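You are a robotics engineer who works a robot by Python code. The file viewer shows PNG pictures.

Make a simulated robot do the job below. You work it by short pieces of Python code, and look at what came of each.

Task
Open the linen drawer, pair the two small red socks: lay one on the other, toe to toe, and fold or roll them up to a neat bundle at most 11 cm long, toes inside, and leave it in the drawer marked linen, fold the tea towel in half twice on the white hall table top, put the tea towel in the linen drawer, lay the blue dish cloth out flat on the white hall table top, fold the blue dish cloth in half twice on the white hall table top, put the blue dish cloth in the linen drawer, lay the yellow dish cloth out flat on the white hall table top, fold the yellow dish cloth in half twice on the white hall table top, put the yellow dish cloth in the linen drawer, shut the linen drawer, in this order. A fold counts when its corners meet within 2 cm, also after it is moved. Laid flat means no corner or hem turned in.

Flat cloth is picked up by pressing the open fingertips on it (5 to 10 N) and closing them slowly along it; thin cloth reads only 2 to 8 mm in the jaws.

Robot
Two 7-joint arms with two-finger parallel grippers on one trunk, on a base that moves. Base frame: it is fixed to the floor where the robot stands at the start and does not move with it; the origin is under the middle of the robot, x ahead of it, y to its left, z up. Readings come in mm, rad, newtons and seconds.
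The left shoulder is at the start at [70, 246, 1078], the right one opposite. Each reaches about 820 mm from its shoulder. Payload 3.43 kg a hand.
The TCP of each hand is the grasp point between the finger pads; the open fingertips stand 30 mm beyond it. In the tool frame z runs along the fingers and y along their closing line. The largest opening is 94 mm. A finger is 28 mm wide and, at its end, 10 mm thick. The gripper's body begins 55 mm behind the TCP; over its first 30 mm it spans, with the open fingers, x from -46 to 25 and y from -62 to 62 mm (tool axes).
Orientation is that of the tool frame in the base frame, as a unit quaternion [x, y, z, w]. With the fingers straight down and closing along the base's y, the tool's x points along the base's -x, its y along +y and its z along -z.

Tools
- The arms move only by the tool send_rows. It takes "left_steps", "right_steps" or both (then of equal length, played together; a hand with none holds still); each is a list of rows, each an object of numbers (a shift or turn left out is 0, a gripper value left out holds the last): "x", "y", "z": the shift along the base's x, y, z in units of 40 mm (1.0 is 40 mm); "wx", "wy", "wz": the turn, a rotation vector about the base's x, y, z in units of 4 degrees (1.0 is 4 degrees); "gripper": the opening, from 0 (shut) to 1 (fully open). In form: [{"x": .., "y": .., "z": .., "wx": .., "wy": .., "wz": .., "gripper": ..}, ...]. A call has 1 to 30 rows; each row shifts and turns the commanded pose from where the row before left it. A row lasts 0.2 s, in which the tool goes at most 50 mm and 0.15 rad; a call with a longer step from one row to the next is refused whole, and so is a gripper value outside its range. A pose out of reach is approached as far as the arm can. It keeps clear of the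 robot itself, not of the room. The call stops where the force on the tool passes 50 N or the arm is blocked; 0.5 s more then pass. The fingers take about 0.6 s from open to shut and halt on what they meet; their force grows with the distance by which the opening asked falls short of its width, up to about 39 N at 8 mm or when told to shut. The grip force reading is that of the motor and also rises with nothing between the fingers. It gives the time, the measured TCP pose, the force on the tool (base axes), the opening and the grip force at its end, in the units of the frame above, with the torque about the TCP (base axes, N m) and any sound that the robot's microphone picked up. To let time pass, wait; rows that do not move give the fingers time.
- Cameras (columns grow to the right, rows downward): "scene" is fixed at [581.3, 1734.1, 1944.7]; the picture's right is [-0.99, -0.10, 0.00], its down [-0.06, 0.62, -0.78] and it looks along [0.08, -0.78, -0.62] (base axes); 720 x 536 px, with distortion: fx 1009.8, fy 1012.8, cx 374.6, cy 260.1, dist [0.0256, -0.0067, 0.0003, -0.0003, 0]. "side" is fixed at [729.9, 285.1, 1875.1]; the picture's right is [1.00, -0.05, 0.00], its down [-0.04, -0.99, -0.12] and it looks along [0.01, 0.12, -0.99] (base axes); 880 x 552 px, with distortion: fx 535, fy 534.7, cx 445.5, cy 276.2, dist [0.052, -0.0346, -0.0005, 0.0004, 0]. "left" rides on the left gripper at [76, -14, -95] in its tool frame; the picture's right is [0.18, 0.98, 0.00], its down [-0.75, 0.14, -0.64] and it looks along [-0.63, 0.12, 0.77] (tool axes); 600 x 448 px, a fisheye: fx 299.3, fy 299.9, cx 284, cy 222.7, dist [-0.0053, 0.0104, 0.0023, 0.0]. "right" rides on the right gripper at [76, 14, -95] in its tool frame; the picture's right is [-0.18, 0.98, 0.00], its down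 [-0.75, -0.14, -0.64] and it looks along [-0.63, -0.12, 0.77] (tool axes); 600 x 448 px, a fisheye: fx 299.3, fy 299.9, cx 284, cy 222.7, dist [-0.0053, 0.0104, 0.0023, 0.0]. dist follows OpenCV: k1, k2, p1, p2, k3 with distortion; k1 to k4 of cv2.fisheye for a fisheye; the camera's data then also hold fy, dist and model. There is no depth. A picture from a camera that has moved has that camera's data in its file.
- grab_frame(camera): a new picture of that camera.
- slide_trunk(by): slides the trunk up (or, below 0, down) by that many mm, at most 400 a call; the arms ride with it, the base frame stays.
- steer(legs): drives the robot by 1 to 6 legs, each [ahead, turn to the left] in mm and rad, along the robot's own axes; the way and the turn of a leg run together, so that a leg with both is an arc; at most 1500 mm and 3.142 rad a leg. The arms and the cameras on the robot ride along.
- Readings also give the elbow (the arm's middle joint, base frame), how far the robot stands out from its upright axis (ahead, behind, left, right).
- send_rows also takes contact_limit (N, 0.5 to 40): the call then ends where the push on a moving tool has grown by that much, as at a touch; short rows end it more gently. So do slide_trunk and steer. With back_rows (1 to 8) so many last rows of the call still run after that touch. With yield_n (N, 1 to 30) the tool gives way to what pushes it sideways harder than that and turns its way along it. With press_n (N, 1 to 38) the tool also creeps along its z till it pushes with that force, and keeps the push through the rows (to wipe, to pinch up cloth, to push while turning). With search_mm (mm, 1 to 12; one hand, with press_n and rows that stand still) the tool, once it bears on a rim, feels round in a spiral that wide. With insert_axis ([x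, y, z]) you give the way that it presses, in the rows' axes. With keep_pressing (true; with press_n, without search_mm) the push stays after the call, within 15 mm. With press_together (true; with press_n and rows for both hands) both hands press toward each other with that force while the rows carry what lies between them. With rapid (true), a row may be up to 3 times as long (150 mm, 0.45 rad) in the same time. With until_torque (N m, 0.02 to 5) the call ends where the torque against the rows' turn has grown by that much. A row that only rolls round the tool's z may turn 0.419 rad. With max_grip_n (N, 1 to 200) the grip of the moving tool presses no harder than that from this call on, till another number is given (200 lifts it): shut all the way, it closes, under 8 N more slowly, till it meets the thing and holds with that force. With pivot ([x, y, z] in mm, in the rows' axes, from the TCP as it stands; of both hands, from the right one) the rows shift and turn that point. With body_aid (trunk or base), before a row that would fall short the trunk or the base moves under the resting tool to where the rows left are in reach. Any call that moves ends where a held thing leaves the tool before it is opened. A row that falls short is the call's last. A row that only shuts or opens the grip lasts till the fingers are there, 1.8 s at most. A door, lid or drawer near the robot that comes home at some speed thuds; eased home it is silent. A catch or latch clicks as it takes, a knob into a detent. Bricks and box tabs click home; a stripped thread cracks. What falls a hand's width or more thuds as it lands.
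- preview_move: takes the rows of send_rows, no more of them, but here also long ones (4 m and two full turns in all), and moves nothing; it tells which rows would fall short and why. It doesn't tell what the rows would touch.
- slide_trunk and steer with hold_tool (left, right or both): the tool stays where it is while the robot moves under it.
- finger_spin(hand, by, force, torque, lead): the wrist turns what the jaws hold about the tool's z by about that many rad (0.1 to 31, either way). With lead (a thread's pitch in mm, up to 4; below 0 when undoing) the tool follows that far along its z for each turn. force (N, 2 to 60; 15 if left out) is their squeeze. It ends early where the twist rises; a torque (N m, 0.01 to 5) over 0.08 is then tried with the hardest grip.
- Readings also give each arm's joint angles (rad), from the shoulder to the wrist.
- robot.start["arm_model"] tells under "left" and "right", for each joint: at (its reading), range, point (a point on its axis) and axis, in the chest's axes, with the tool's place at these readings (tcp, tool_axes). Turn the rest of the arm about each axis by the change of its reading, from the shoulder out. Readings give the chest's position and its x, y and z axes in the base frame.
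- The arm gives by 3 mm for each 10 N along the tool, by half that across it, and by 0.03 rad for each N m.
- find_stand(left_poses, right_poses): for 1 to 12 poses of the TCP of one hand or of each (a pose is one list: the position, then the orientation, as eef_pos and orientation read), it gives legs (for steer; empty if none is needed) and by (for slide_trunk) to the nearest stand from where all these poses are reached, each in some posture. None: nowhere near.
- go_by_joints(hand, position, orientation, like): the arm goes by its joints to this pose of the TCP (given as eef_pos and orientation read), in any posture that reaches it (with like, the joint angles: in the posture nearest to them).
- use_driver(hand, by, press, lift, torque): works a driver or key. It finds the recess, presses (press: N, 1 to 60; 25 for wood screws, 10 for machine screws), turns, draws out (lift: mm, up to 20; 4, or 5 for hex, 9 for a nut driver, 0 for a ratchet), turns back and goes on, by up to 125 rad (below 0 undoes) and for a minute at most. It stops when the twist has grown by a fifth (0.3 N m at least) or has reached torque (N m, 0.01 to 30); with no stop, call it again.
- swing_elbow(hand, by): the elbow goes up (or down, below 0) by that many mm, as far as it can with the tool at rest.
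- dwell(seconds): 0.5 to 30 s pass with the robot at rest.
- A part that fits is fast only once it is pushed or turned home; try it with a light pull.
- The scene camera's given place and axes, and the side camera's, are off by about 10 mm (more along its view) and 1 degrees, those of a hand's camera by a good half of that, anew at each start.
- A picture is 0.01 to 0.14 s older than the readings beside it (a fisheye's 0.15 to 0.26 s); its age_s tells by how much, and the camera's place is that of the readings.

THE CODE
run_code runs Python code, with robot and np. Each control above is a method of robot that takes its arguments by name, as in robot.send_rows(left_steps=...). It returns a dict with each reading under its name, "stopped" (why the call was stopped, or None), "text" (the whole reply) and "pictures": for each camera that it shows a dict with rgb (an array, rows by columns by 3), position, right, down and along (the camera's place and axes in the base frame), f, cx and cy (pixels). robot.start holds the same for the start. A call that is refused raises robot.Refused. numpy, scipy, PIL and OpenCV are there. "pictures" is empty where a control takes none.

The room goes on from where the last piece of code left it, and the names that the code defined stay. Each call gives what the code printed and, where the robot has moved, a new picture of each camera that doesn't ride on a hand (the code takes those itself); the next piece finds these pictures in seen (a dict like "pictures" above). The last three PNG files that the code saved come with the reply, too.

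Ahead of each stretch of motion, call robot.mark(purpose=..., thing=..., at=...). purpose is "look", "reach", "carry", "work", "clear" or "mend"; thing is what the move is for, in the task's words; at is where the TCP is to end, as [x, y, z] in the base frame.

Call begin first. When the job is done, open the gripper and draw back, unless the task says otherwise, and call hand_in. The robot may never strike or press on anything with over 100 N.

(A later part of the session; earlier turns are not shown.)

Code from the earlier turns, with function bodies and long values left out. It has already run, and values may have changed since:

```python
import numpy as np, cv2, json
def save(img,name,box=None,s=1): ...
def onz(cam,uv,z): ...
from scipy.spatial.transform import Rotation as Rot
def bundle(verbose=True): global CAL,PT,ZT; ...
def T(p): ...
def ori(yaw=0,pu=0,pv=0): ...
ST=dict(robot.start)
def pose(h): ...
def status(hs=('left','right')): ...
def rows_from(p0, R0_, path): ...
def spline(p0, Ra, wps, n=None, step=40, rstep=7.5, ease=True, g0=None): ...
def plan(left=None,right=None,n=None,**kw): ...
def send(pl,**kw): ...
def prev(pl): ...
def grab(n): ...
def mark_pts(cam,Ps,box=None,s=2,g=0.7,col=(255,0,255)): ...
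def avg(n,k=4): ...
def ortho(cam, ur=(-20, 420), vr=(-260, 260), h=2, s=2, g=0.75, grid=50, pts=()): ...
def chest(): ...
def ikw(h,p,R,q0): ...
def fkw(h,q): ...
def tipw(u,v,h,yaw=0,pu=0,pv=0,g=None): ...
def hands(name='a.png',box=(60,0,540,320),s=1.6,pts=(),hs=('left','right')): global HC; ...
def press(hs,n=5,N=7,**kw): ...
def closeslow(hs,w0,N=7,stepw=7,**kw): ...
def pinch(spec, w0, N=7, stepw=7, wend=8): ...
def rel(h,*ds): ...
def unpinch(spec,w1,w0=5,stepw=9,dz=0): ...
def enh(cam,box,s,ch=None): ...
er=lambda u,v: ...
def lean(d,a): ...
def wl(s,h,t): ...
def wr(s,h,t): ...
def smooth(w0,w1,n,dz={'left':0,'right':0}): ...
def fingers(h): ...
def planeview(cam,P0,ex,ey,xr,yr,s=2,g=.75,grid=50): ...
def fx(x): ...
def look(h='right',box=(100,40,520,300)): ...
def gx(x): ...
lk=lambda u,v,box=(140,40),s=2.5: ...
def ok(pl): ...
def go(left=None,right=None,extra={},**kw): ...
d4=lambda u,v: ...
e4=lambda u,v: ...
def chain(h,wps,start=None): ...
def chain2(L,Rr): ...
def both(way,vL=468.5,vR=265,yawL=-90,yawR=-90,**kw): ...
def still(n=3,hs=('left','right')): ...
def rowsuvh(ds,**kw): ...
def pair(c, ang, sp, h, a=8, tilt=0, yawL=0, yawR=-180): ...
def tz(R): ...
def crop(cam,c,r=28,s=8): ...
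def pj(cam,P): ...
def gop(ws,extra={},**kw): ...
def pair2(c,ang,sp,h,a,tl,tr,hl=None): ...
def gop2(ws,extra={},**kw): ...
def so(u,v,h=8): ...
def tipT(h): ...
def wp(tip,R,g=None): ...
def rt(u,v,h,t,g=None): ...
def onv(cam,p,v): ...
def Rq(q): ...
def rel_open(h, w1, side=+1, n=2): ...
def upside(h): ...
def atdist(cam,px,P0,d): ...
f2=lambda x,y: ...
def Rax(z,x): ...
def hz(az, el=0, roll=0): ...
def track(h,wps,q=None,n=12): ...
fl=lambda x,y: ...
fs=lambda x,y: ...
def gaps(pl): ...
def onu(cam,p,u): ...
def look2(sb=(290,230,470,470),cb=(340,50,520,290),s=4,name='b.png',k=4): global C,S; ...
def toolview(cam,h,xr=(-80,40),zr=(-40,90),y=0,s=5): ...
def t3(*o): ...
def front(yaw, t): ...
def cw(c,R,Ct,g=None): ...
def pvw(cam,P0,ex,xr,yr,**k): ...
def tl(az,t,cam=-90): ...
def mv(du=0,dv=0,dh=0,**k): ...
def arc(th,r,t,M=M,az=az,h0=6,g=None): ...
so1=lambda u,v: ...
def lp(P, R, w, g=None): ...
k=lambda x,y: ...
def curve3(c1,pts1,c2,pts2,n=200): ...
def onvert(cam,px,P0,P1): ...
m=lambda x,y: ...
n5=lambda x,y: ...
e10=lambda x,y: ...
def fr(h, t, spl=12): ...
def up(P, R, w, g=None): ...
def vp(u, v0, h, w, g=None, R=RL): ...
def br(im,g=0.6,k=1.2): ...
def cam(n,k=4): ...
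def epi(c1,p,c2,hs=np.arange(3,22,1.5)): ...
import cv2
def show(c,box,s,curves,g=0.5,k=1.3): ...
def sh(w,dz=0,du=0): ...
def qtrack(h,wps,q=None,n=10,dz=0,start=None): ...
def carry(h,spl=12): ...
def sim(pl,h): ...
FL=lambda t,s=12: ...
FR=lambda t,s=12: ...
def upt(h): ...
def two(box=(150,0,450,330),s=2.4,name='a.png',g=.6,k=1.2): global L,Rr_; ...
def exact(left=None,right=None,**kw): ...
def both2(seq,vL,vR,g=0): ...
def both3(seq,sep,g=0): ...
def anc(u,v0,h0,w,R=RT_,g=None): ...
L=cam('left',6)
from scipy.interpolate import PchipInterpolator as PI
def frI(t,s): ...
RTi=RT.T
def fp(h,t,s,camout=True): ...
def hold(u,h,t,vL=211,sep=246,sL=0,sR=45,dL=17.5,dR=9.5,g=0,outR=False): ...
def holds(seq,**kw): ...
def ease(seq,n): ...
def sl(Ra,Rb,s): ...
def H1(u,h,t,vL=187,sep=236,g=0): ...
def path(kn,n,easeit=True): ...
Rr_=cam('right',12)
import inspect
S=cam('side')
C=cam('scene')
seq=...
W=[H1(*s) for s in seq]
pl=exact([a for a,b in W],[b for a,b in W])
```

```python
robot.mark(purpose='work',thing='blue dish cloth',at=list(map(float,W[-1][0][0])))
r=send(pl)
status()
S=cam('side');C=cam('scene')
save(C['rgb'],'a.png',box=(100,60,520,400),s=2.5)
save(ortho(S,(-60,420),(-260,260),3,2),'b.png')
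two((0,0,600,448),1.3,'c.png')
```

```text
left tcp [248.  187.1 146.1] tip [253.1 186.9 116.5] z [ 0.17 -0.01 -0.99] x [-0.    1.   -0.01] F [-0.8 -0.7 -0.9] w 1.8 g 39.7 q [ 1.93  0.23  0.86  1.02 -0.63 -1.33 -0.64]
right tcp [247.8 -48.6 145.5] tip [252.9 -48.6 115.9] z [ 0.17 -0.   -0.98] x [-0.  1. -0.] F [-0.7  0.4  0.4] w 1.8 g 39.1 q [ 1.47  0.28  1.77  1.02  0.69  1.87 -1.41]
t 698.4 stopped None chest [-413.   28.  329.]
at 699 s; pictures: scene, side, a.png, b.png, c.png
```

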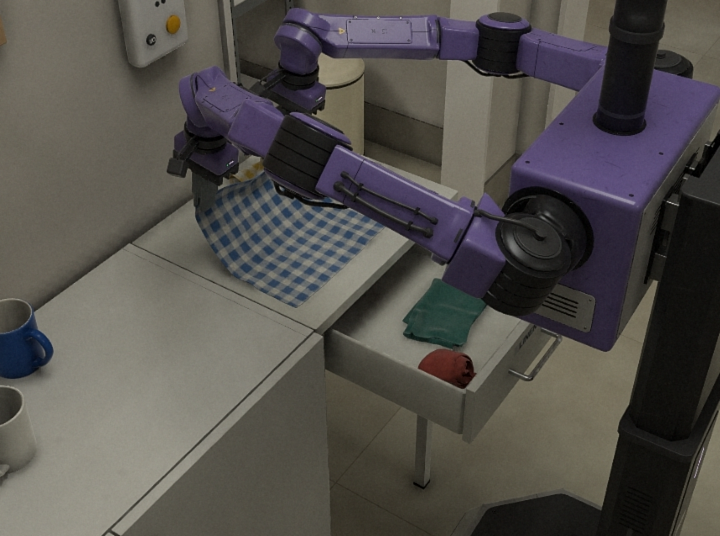

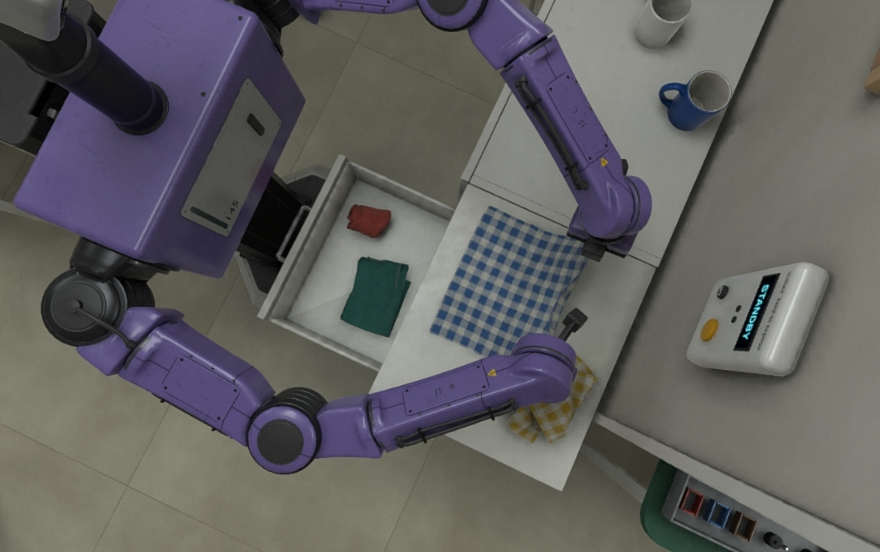

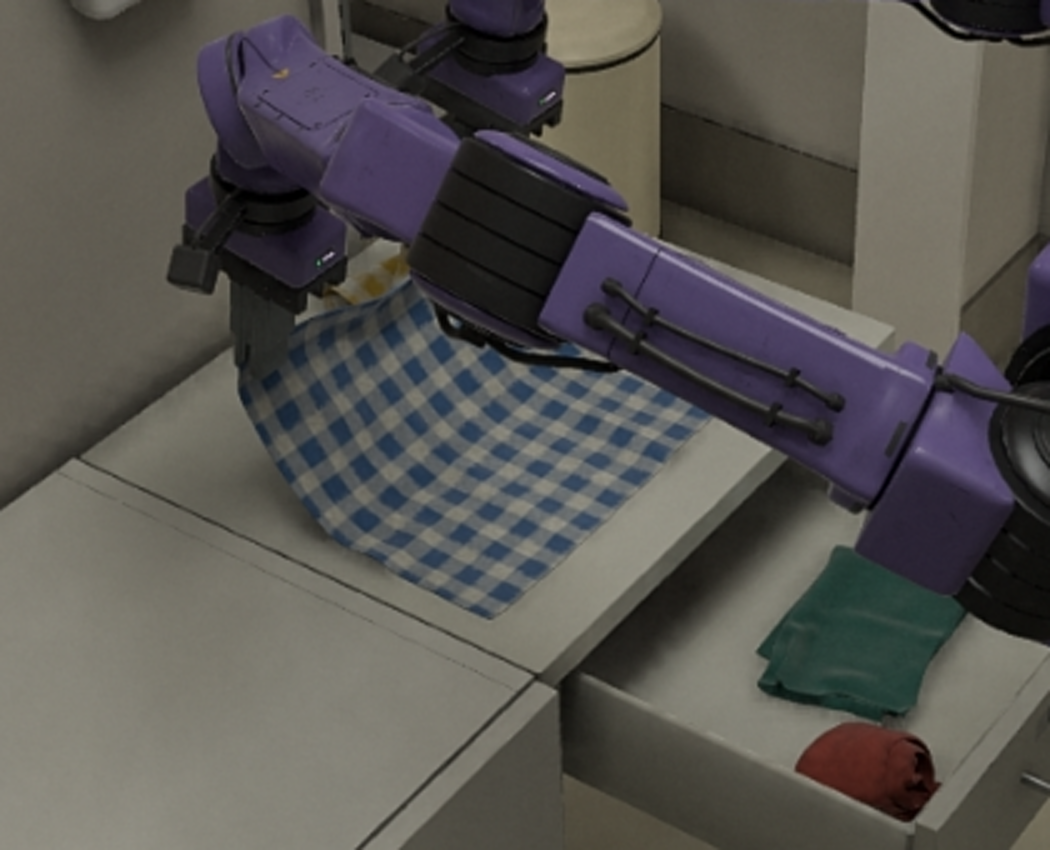

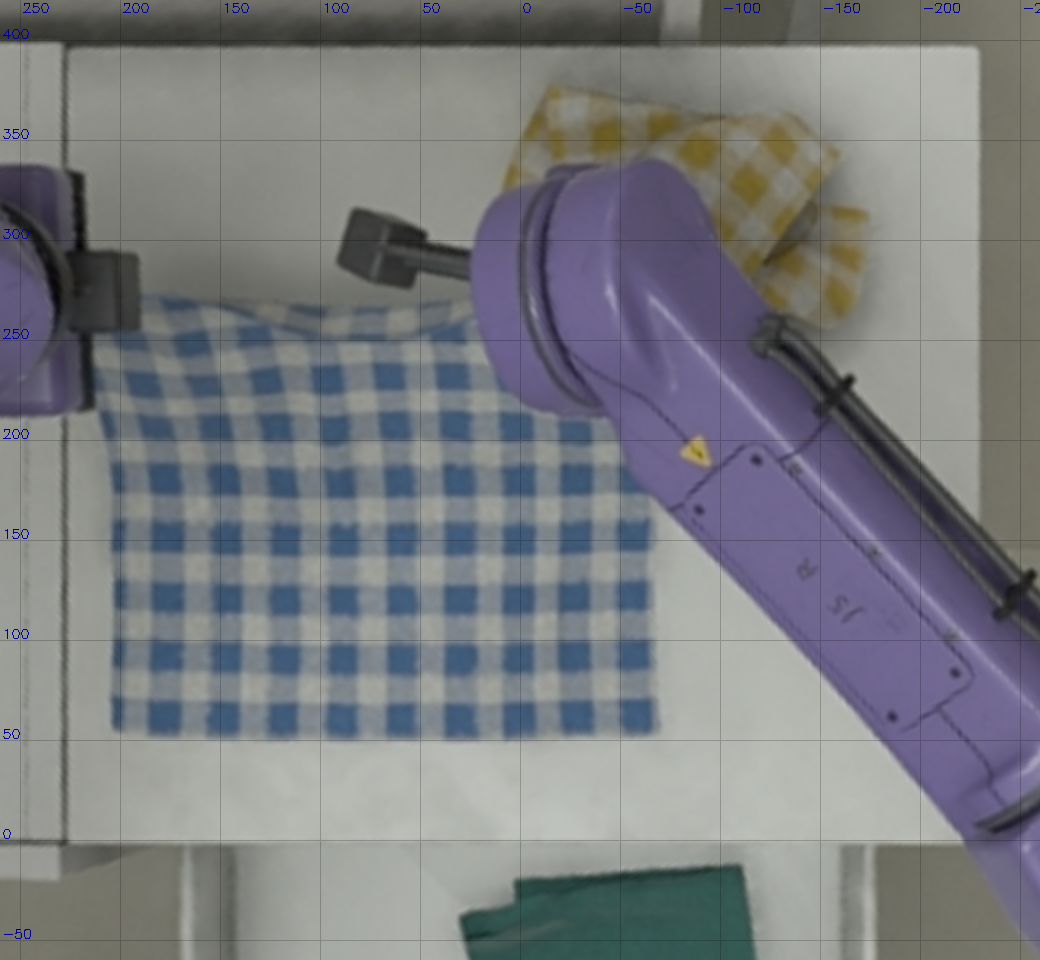

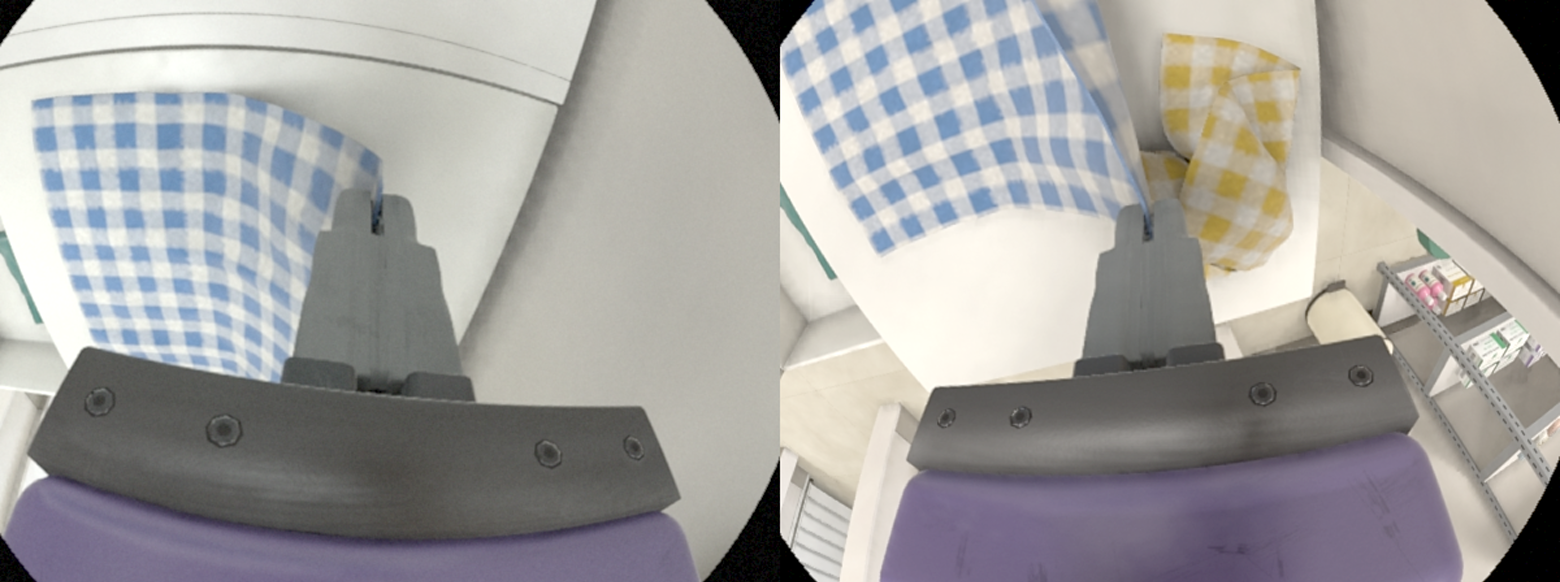

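```python
print(T(np.array(onz(L,(34/1.3,100/1.3),ZT+3.5))).round(1), T(np.array(onz(Rr_,((883-780)/1.3,255/1.3),ZT+3.5))).round(1))
save(np.hstack([cv2.resize(L['rgb'][55:105,5:55],None,fx=12,fy=12,interpolation=cv2.INTER_CUBIC),cv2.resize(Rr_['rgb'][170:220,55:105],None,fx=12,fy=12,interpolation=cv2.INTER_CUBIC)]),'a.png')
save(ortho(S,(30,110),(-100,230),3.5,4,grid=10),'b.png')
kn=[(250,132,10,187),(215,132,10,187),(180,130,12,187),(140,119,22,187),(106,98,36,187)]
seq=path(kn,12)
W=[H1(*s) for s in seq]
pl=exact([a for a,b in W],[b for a,b in W]);print(ok(pl))
kn2=kn[1:]+[(80,64,50,187),(64,38,60,187),(56,22.5,66,187)]
W2=[H1(*s) for s in kn2];print(chain2([a for a,b in W2],[b for a,b in W2]))
```

```text
[ 59.3 205.3   3.5] [ 58.9 -69.4   3.5]
True
every row is in reach
at 699 s; pictures: scene, side, a.png, b.png
```

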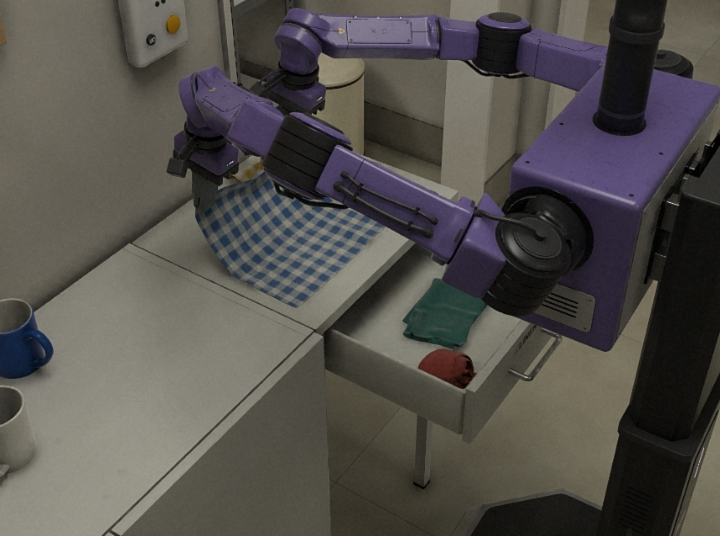

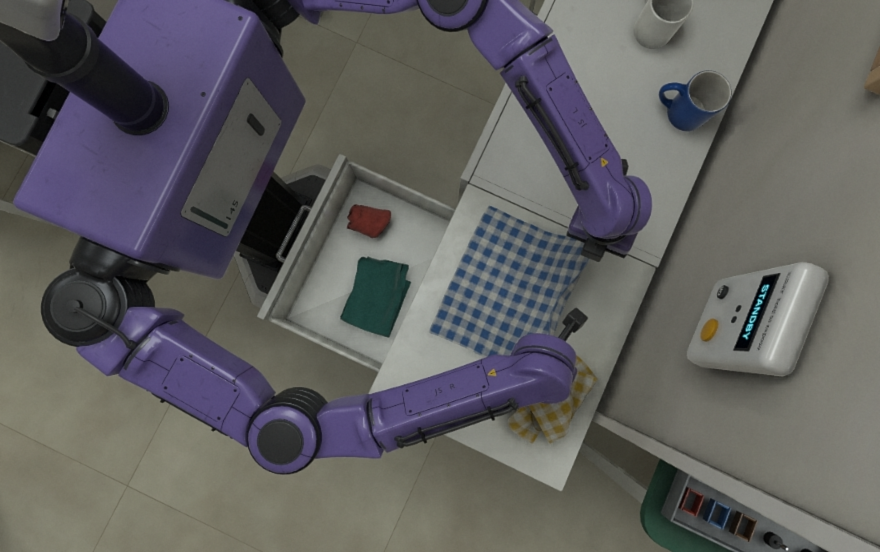

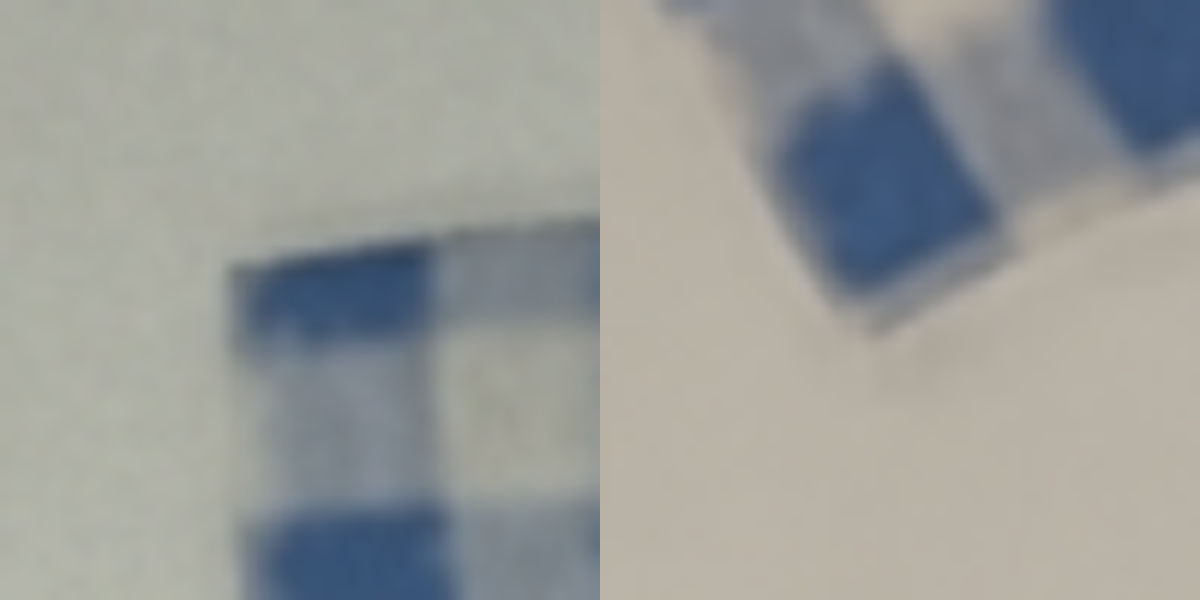

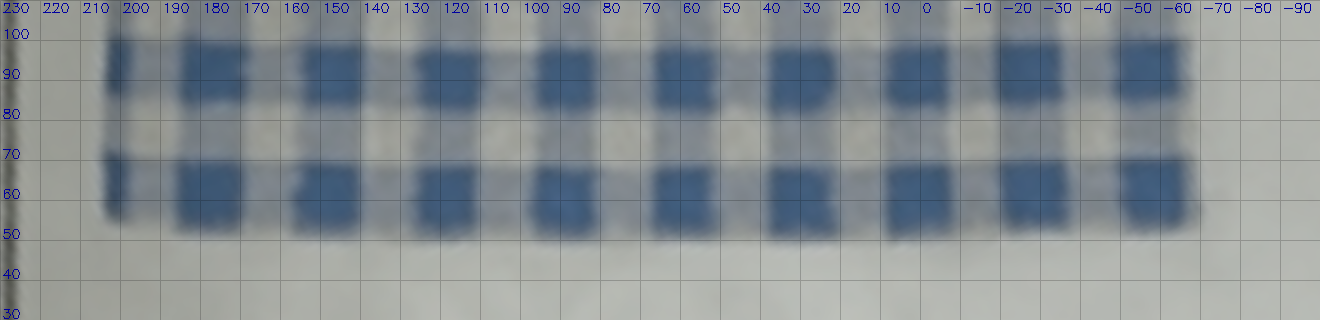

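```python
print(T(np.array(onz(L,(23.8,76.8),ZT+3.5))).round(1), T(np.array(onz(Rr_,(77.2,197.7),ZT+3.5))).round(1))
kn=[(250,132,10,187),(215,132,10,187),(180,130,12,187),(140,119,22,187),(106,97,36,187),(82,66,50,187)]
seq=path(kn,18)
W=[H1(*s) for s in seq]
pl=exact([a for a,b in W],[b for a,b in W])
if ok(pl):
    robot.mark(purpose='work',thing='blue dish cloth',at=list(map(float,W[-1][0][0])))
    r=send(pl)
status()
S=cam('side');C=cam('scene')
save(C['rgb'],'a.png',box=(150,120,450,360),s=3.5)
save(ortho(S,(-60,300),(-160,260),3,2.4),'b.png')
two((100,0,500,330),1.9,'c.png')
```

```text
[ 56.8 205.7   3.5] [ 55.6 -70.1   3.5]
left tcp [ 70.8 186.5  75.3] tip [ 93.9 186.7  56.1] z [ 0.77  0.01 -0.64] x [-0.01  1.    0.  ] F [ 1.7 -0.   0.1] w 1.8 g 39.2 q [ 2.14  0.45  0.56  2.27 -2.36 -1.21  1.05]
right tcp [ 70.9 -48.3  74.9] tip [ 93.9 -48.4  55.6] z [ 0.77 -0.   -0.64] x [-0.  1. -0.] F [-0.3 -1.7  2.7] w 1.8 g 38.9 q [ 1.19  0.73  1.5   2.21 -0.3   1.8  -0.52]
t 702.8 stopped None chest [-413.   28.  329.]
at 703 s; pictures: scene, side, a.png, b.png, c.png
```

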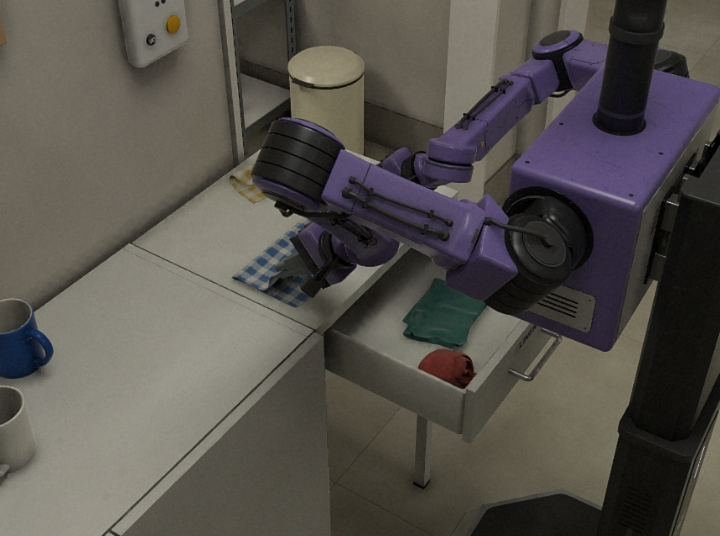

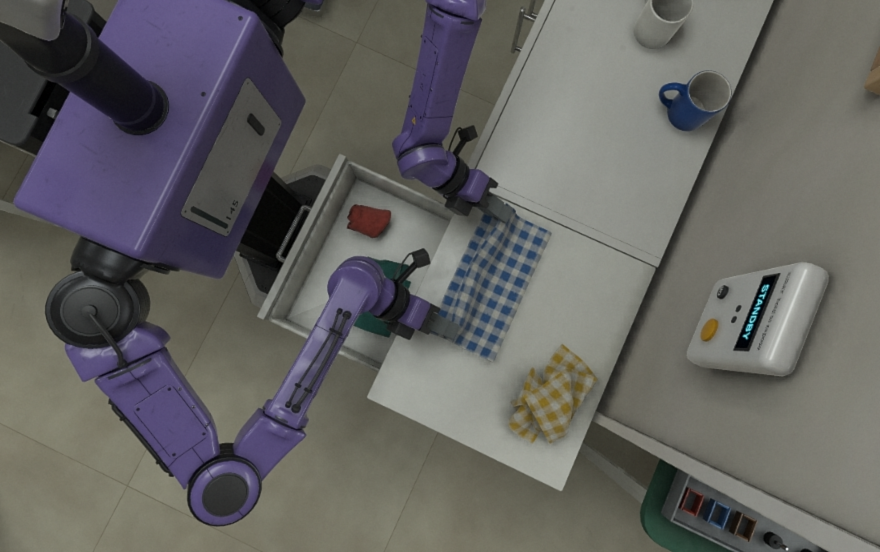

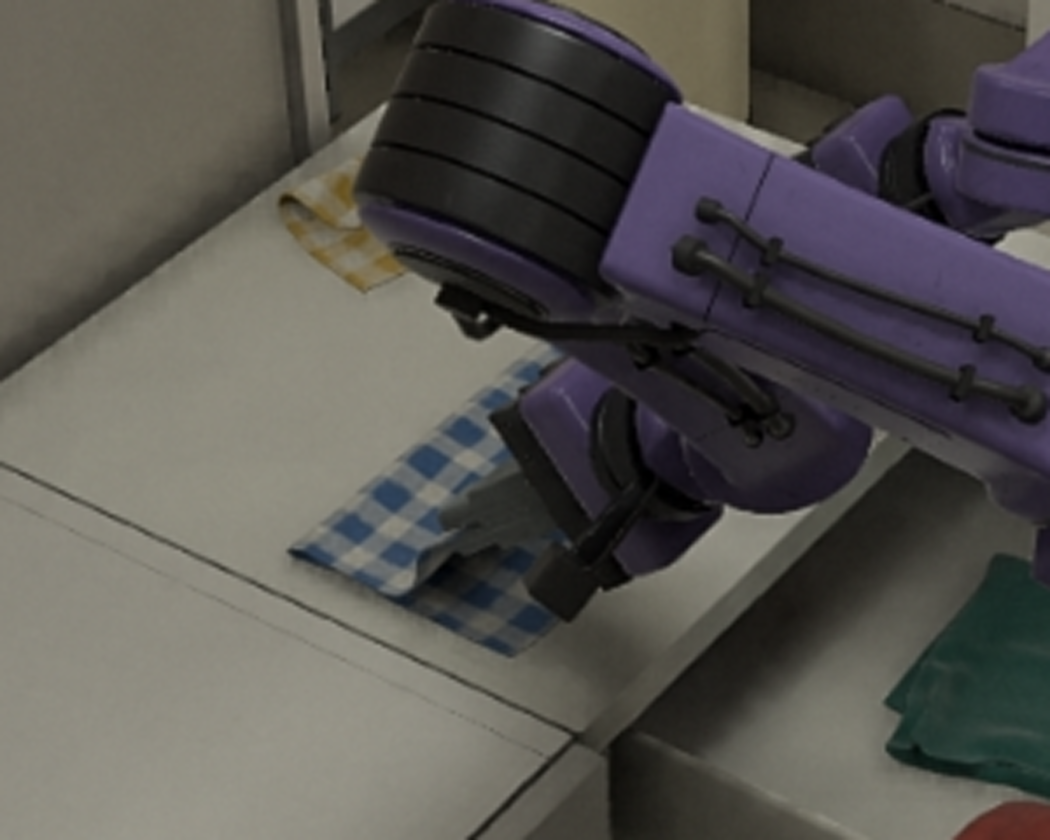

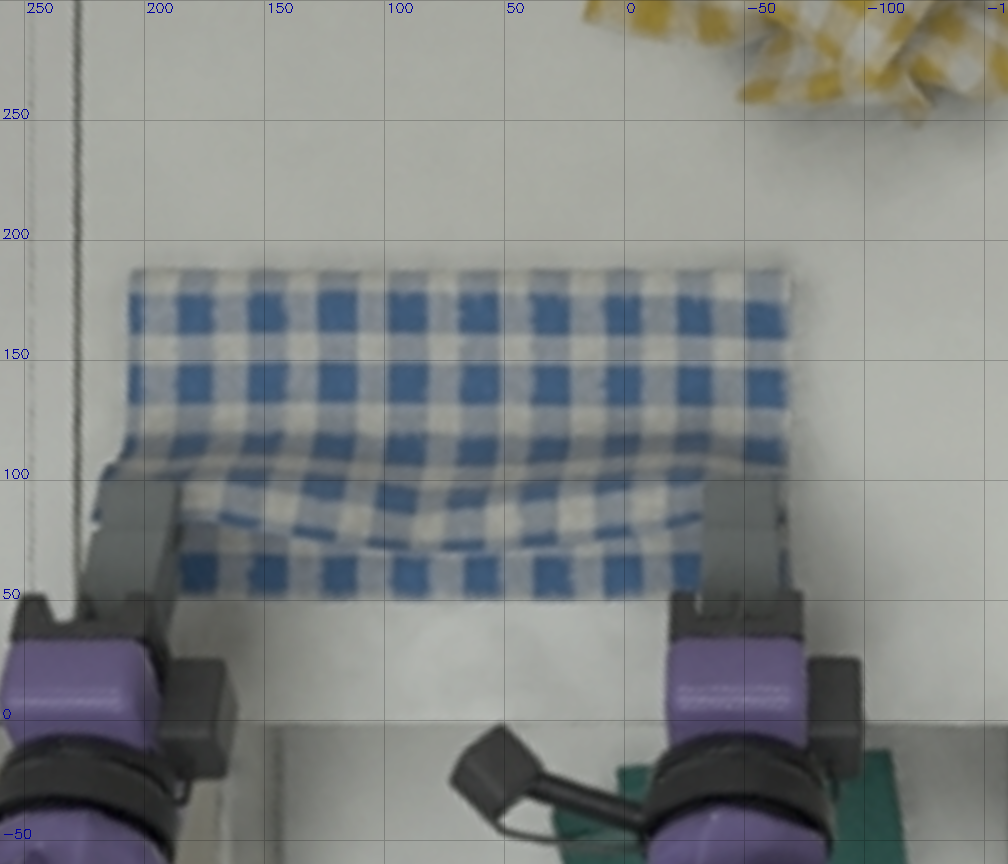

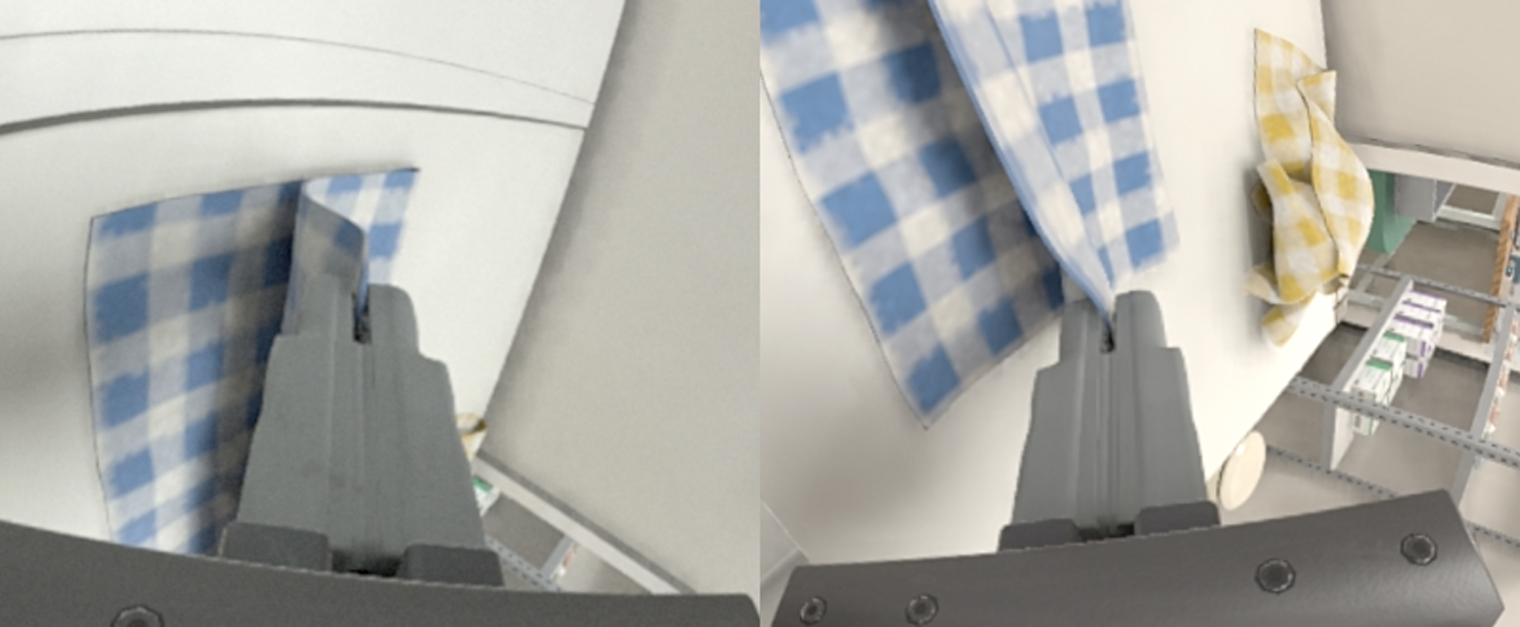

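```python
print(T(np.array(onz(L,(100+91/1.9,218/1.9),ZT+3.5))).round(1), T(np.array(onz(Rr_,(100+(925-760)/1.9,429/1.9),ZT+3.5))).round(1))
kn=[(82,66,50,187),(67,42,60,187),(58.5,23,66,187)]
seq=path(kn,7)
W=[H1(*s) for s in seq]
pl=exact([a for a,b in W],[b for a,b in W])
if ok(pl):
    robot.mark(purpose='work',thing='blue dish cloth',at=list(map(float,W[-1][0][0])))
    r=send(pl)
status()
S=cam('side');C=cam('scene')
save(C['rgb'],'a.png',box=(150,120,450,360),s=3.5)
save(ortho(S,(-60,300),(-160,260),3,2.4),'b.png')
two((150,50,450,300),2.5,'c.png')
```

```text
[ 57.3 204.5   3.5] [ 55.2 -71.2   3.5]
left tcp [ 46.3 187.3  28.3] tip [ 73.7 187.3  16.1] z [ 0.91 -0.   -0.41] x [ 0.  1. -0.] F [ 1.7 -0.3  0.9] w 1.8 g 39.0 q [ 1.81  0.43  0.53  2.23 -2.62 -1.74  1.43]
right tcp [ 45.1 -48.8  28.9] tip [ 72.6 -48.7  16.8] z [ 0.91  0.   -0.4 ] x [-0.    1.    0.01] F [-0.1 -2.8  3.6] w 1.8 g 39.1 q [ 1.07  0.69  1.27  2.17 -0.87  1.88 -0.33]
t 704.9 stopped None chest [-413.   28.  330.]
at 705 s; pictures: scene, side, a.png, b.png, c.png
```

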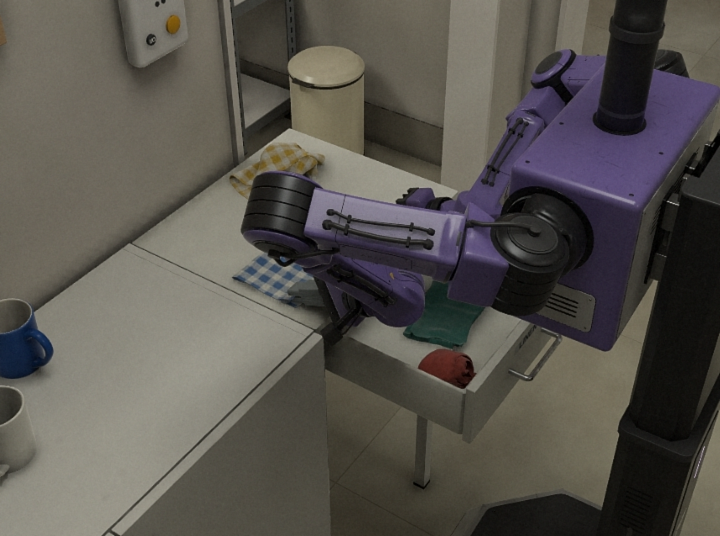

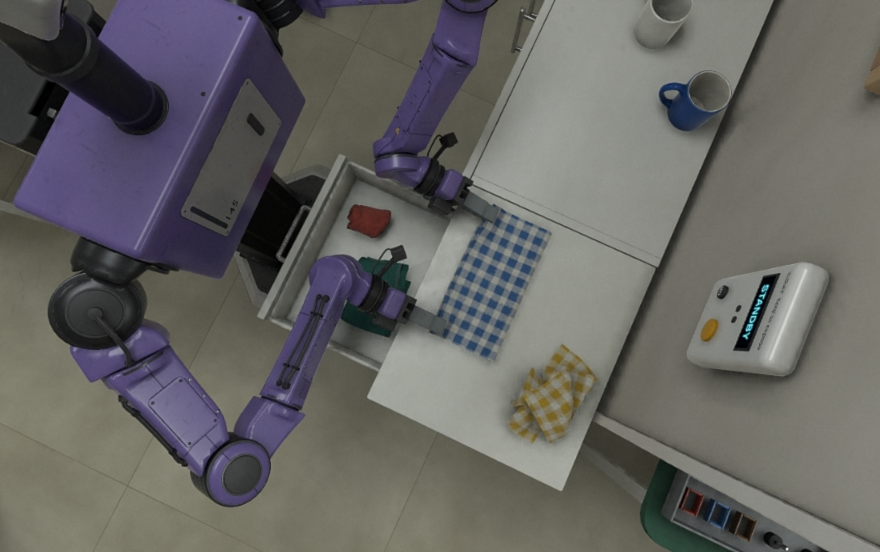

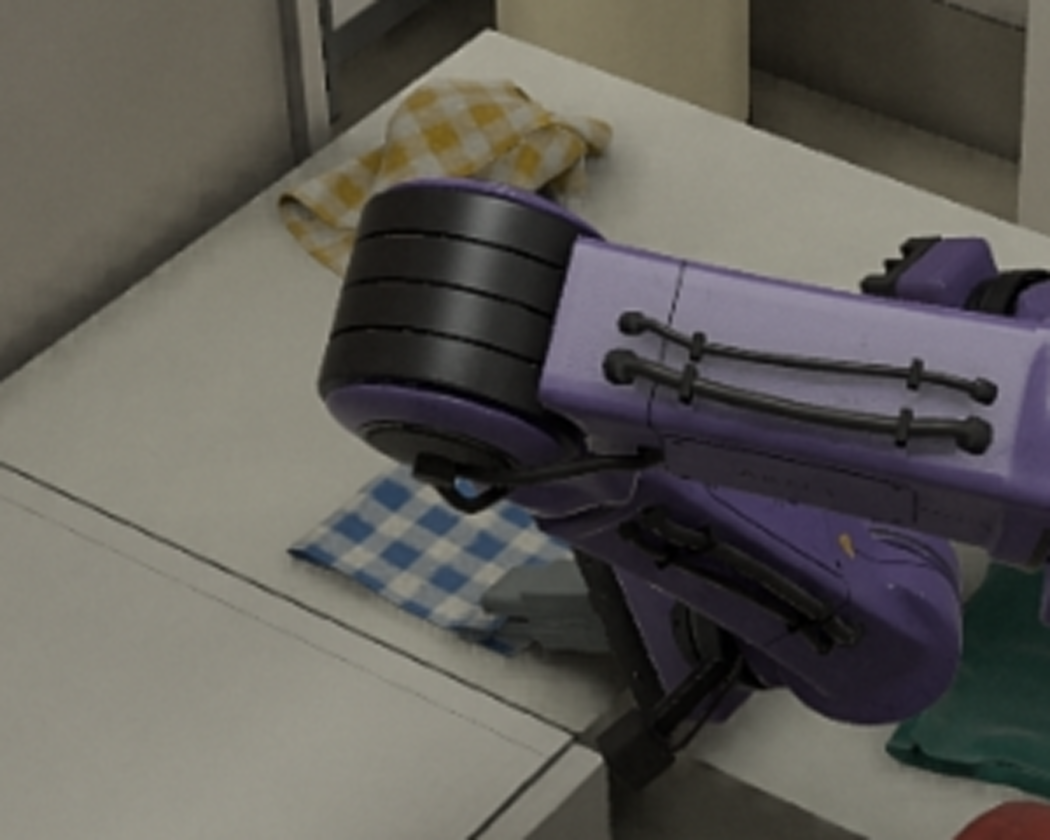

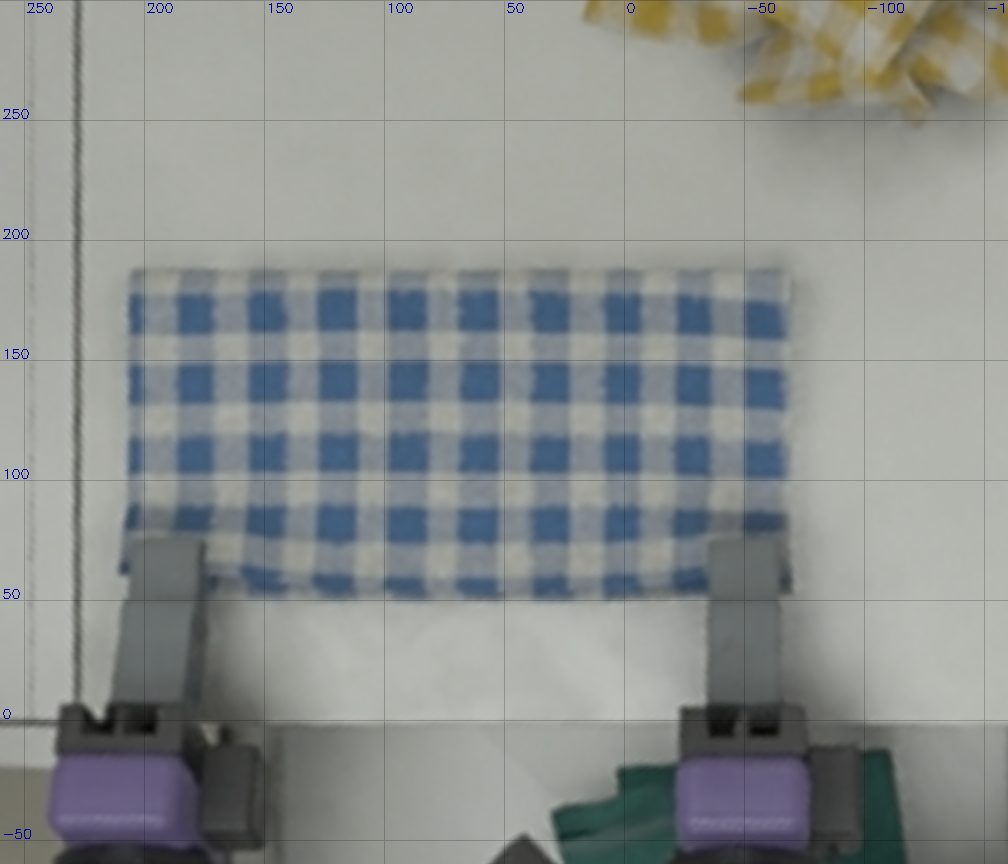

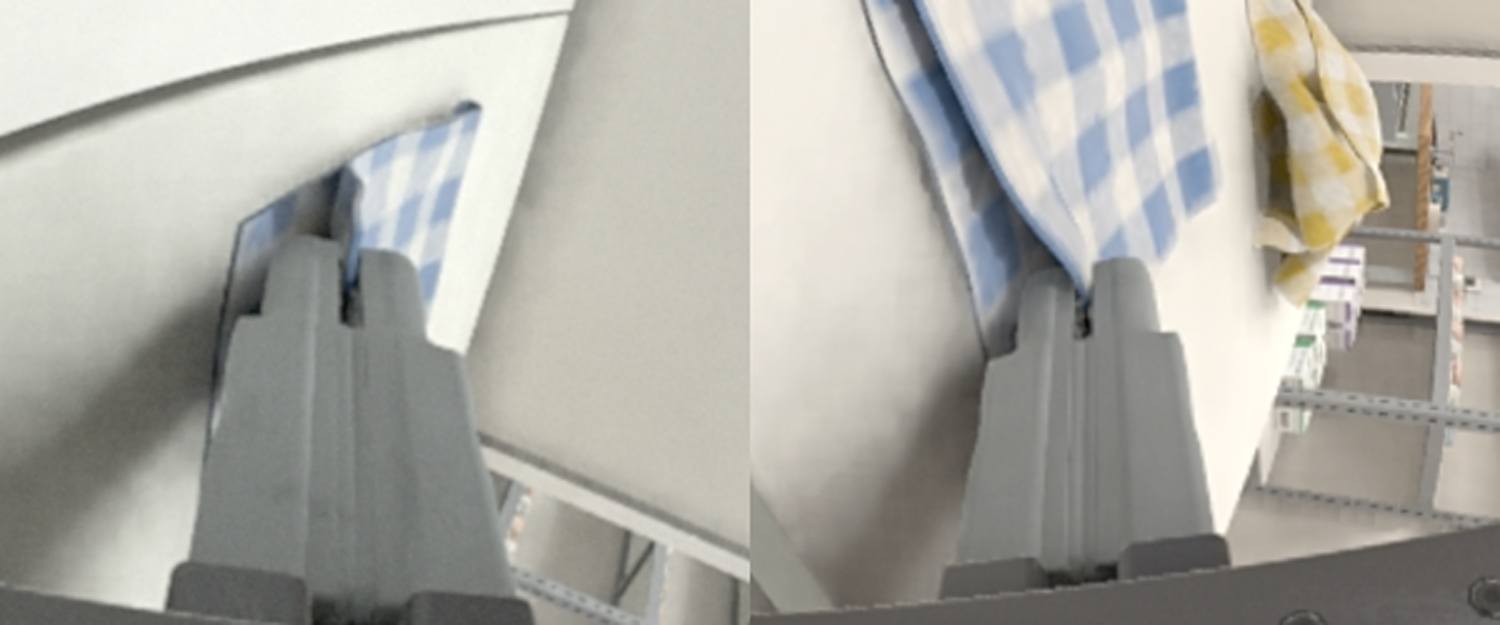

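```python
def rel(h,back=34,w=22,rise=3):
    lo=upt(h)[1];R=pose(h)[1]
    s=[(0,0,8),(0,0,15),(0,0.3,w),(-3,0.6,w),(-10,1.2,w),(-19,2,w),(-28,2.6,w),(-back,rise,w)]
    return [lp((lo[0]+du,lo[1],lo[2]+dh),R,g) for du,dh,g in s]
WL,WR=rel('left'),rel('right')
pl=exact(WL,WR)
if ok(pl):
    robot.mark(purpose='clear',thing='blue dish cloth',at=list(map(float,WL[-1][0])))
    r=send(pl)
status()
S=cam('side');C=cam('scene')
save(ortho(S,(-60,300),(-160,260),3,2.4),'b.png')
two((150,0,450,300),2.5,'c.png')
```

```text
left tcp [ 16.3 187.5  40.8] tip [ 43.6 187.5  28.4] z [ 0.91 -0.   -0.41] x [0. 1. 0.] F [ 2.4 -0.2  1.2] w 22.0 g 0.0 q [ 1.81  0.47  0.53  2.34 -2.58 -1.85  1.45]
right tcp [ 15.7 -49.4  41.2] tip [ 43.1 -49.3  28.9] z [ 0.91  0.   -0.41] x [-0.  1.  0.] F [ 0.3 -2.5  3.8] w 21.6 g 0.2 q [ 1.09  0.69  1.23  2.26 -0.94  2.02 -0.4 ]
t 707.0 stopped None chest [-413.   28.  330.]
at 707 s; pictures: scene, side, b.png, c.png
```

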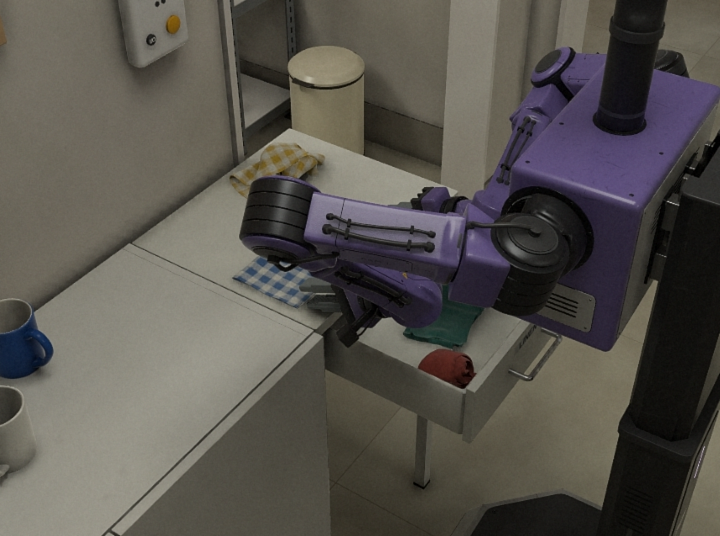

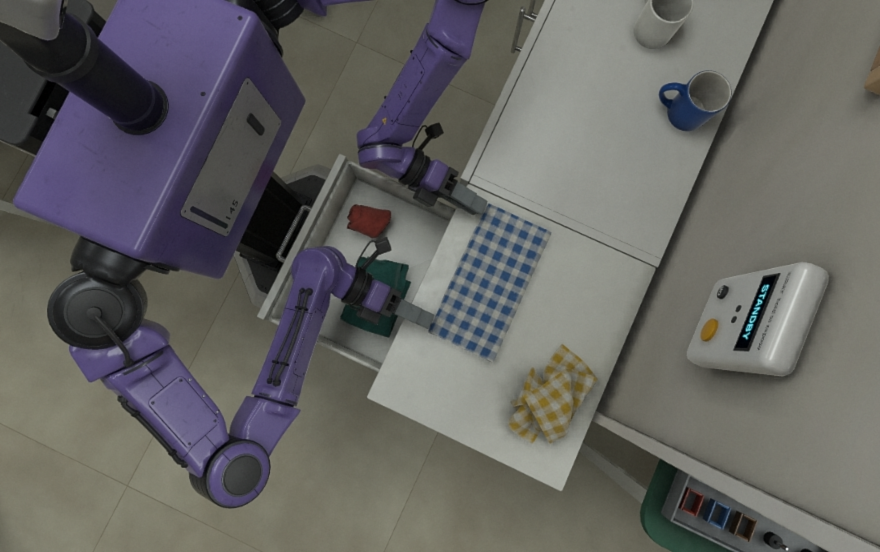

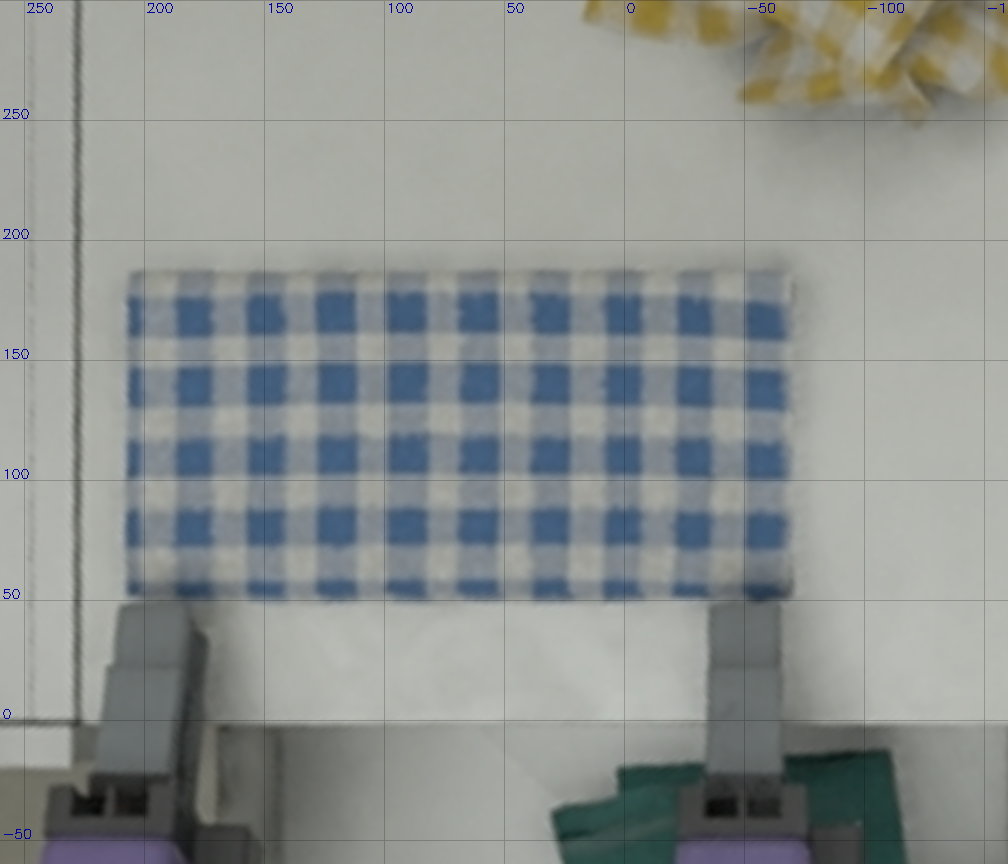

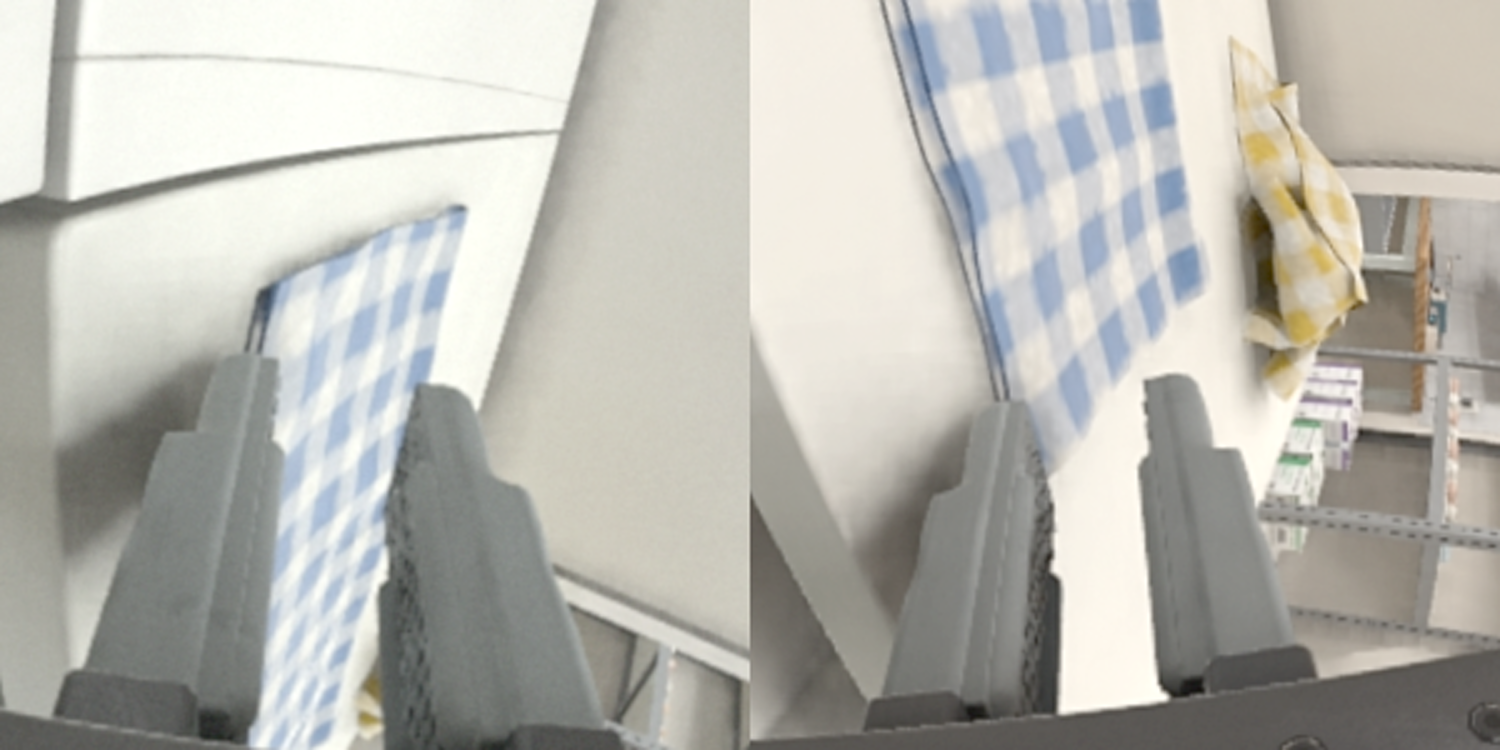

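```python
def vt(psi,t=0):
    # fingers down, camera toward azimuth psi (0=+u, 90=+v), then tilted so that the fingers point t deg toward +u
    a=np.radians(psi);x=np.array([np.cos(a),np.sin(a),0]);z=np.array([0,0,-1.]);R=np.column_stack([x,np.cross(z,x),z])
    return RTi@Rot.from_rotvec([0,-np.radians(t),0]).as_matrix()@R
print(np.round(vt(90,66)-fp('right',66,0,False),3).max())
def gpath(kn,n,wts=None,e=0.4):
    kn=np.array(kn,float);wts=np.ones(kn.shape[1]) if wts is None else np.array(wts,float)
    d=np.r_[0,np.cumsum(np.linalg.norm(np.diff(kn,axis=0)*wts,axis=1))]
    f=PI(d/d[-1],kn);s=np.linspace(0,1,n+1)[1:];s=(1-e)*s+e*(0.5-0.5*np.cos(np.pi*s))
    return [tuple(x) for x in f(s)]
kn=[(43,-49,29,90,66,22),(55,-35,62,78,54,30),(85,10,72,45,30,62),(113,55,48,10,7,90),(121,68,20,0,0,94),(121,68,8,0,0,94)]
seq=gpath(kn,20,(1,1,1,2.5,2.5,0))
WR=[wp(s[:3],vt(s[3],s[4]),s[5]) for s in seq]
pl=exact(None,WR);print(ok(pl))
for p,R,g in sim(pl,'right'):
    print(T(p+30*R[:,2]).round(), [round(T(p+R@np.array([x,s*(g/2+10),30]))[2]) for s in (1,-1) for x in (14,-14)], min(round(T(p+R@np.array([x,y,-55]))[2]) for x in (-46,25) for y in (-62,62)))
print(qtrack('right',[WR[9],WR[-1],wp((118,60,5),vt(-45)),wp((116,50,5),vt(-90))]))
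```

```text
0.0
True
[ 45. -47.  38.] [57, 56, 19, 18] 18
[ 48. -44.  47.] [67, 65, 28, 26] 31
[ 51. -40.  56.] [77, 74, 38, 34] 44
[ 55. -35.  62.] [84, 79, 44, 40] 54
[ 59. -30.  64.] [87, 81, 48, 42] 62
[ 64. -23.  67.] [90, 83, 51, 44] 71
[ 69. -15.  69.] [93, 84, 54, 45] 80
[74. -7. 71.] [94, 84, 57, 48] 90
[80.  2. 72.] [93, 83, 60, 50] 99
[85. 11. 72.] [91, 81, 63, 53] 108
[91. 19. 71.] [87, 78, 64, 54] 116
[96. 27. 68.] [81, 73, 63, 55] 121
[101.  35.  64.] [74, 66, 61, 54] 125
[105.  43.  59.] [66, 60, 58, 52] 127
[110.  49.  53.] [58, 53, 53, 49] 127
[113.  55.  48.] [50, 47, 48, 45] 125
[117.  61.  40.] [41, 39, 40, 39] 121
[120.  66.  30.] [30, 30, 30, 29] 114
[121.  68.  19.] [19, 19, 19, 19] 104
[121.  68.   8.] [8, 8, 8, 8] 93
[(array([1.3 , 0.51, 1.63, 1.99, 0.2 , 1.9 , 0.12]), 0.0), (array([1.42, 0.14, 1.48, 1.22, 0.95, 1.7 , 0.61]), 0.0), (array([1.49, 0.16, 1.36, 1.26, 1.09, 1.6 , 1.45]), 0.0), (array([1.49, 0.2 , 1.38, 1.3 , 1.07, 1.61, 2.24]), 0.0)]
at 707 s; pictures: scene, side
```

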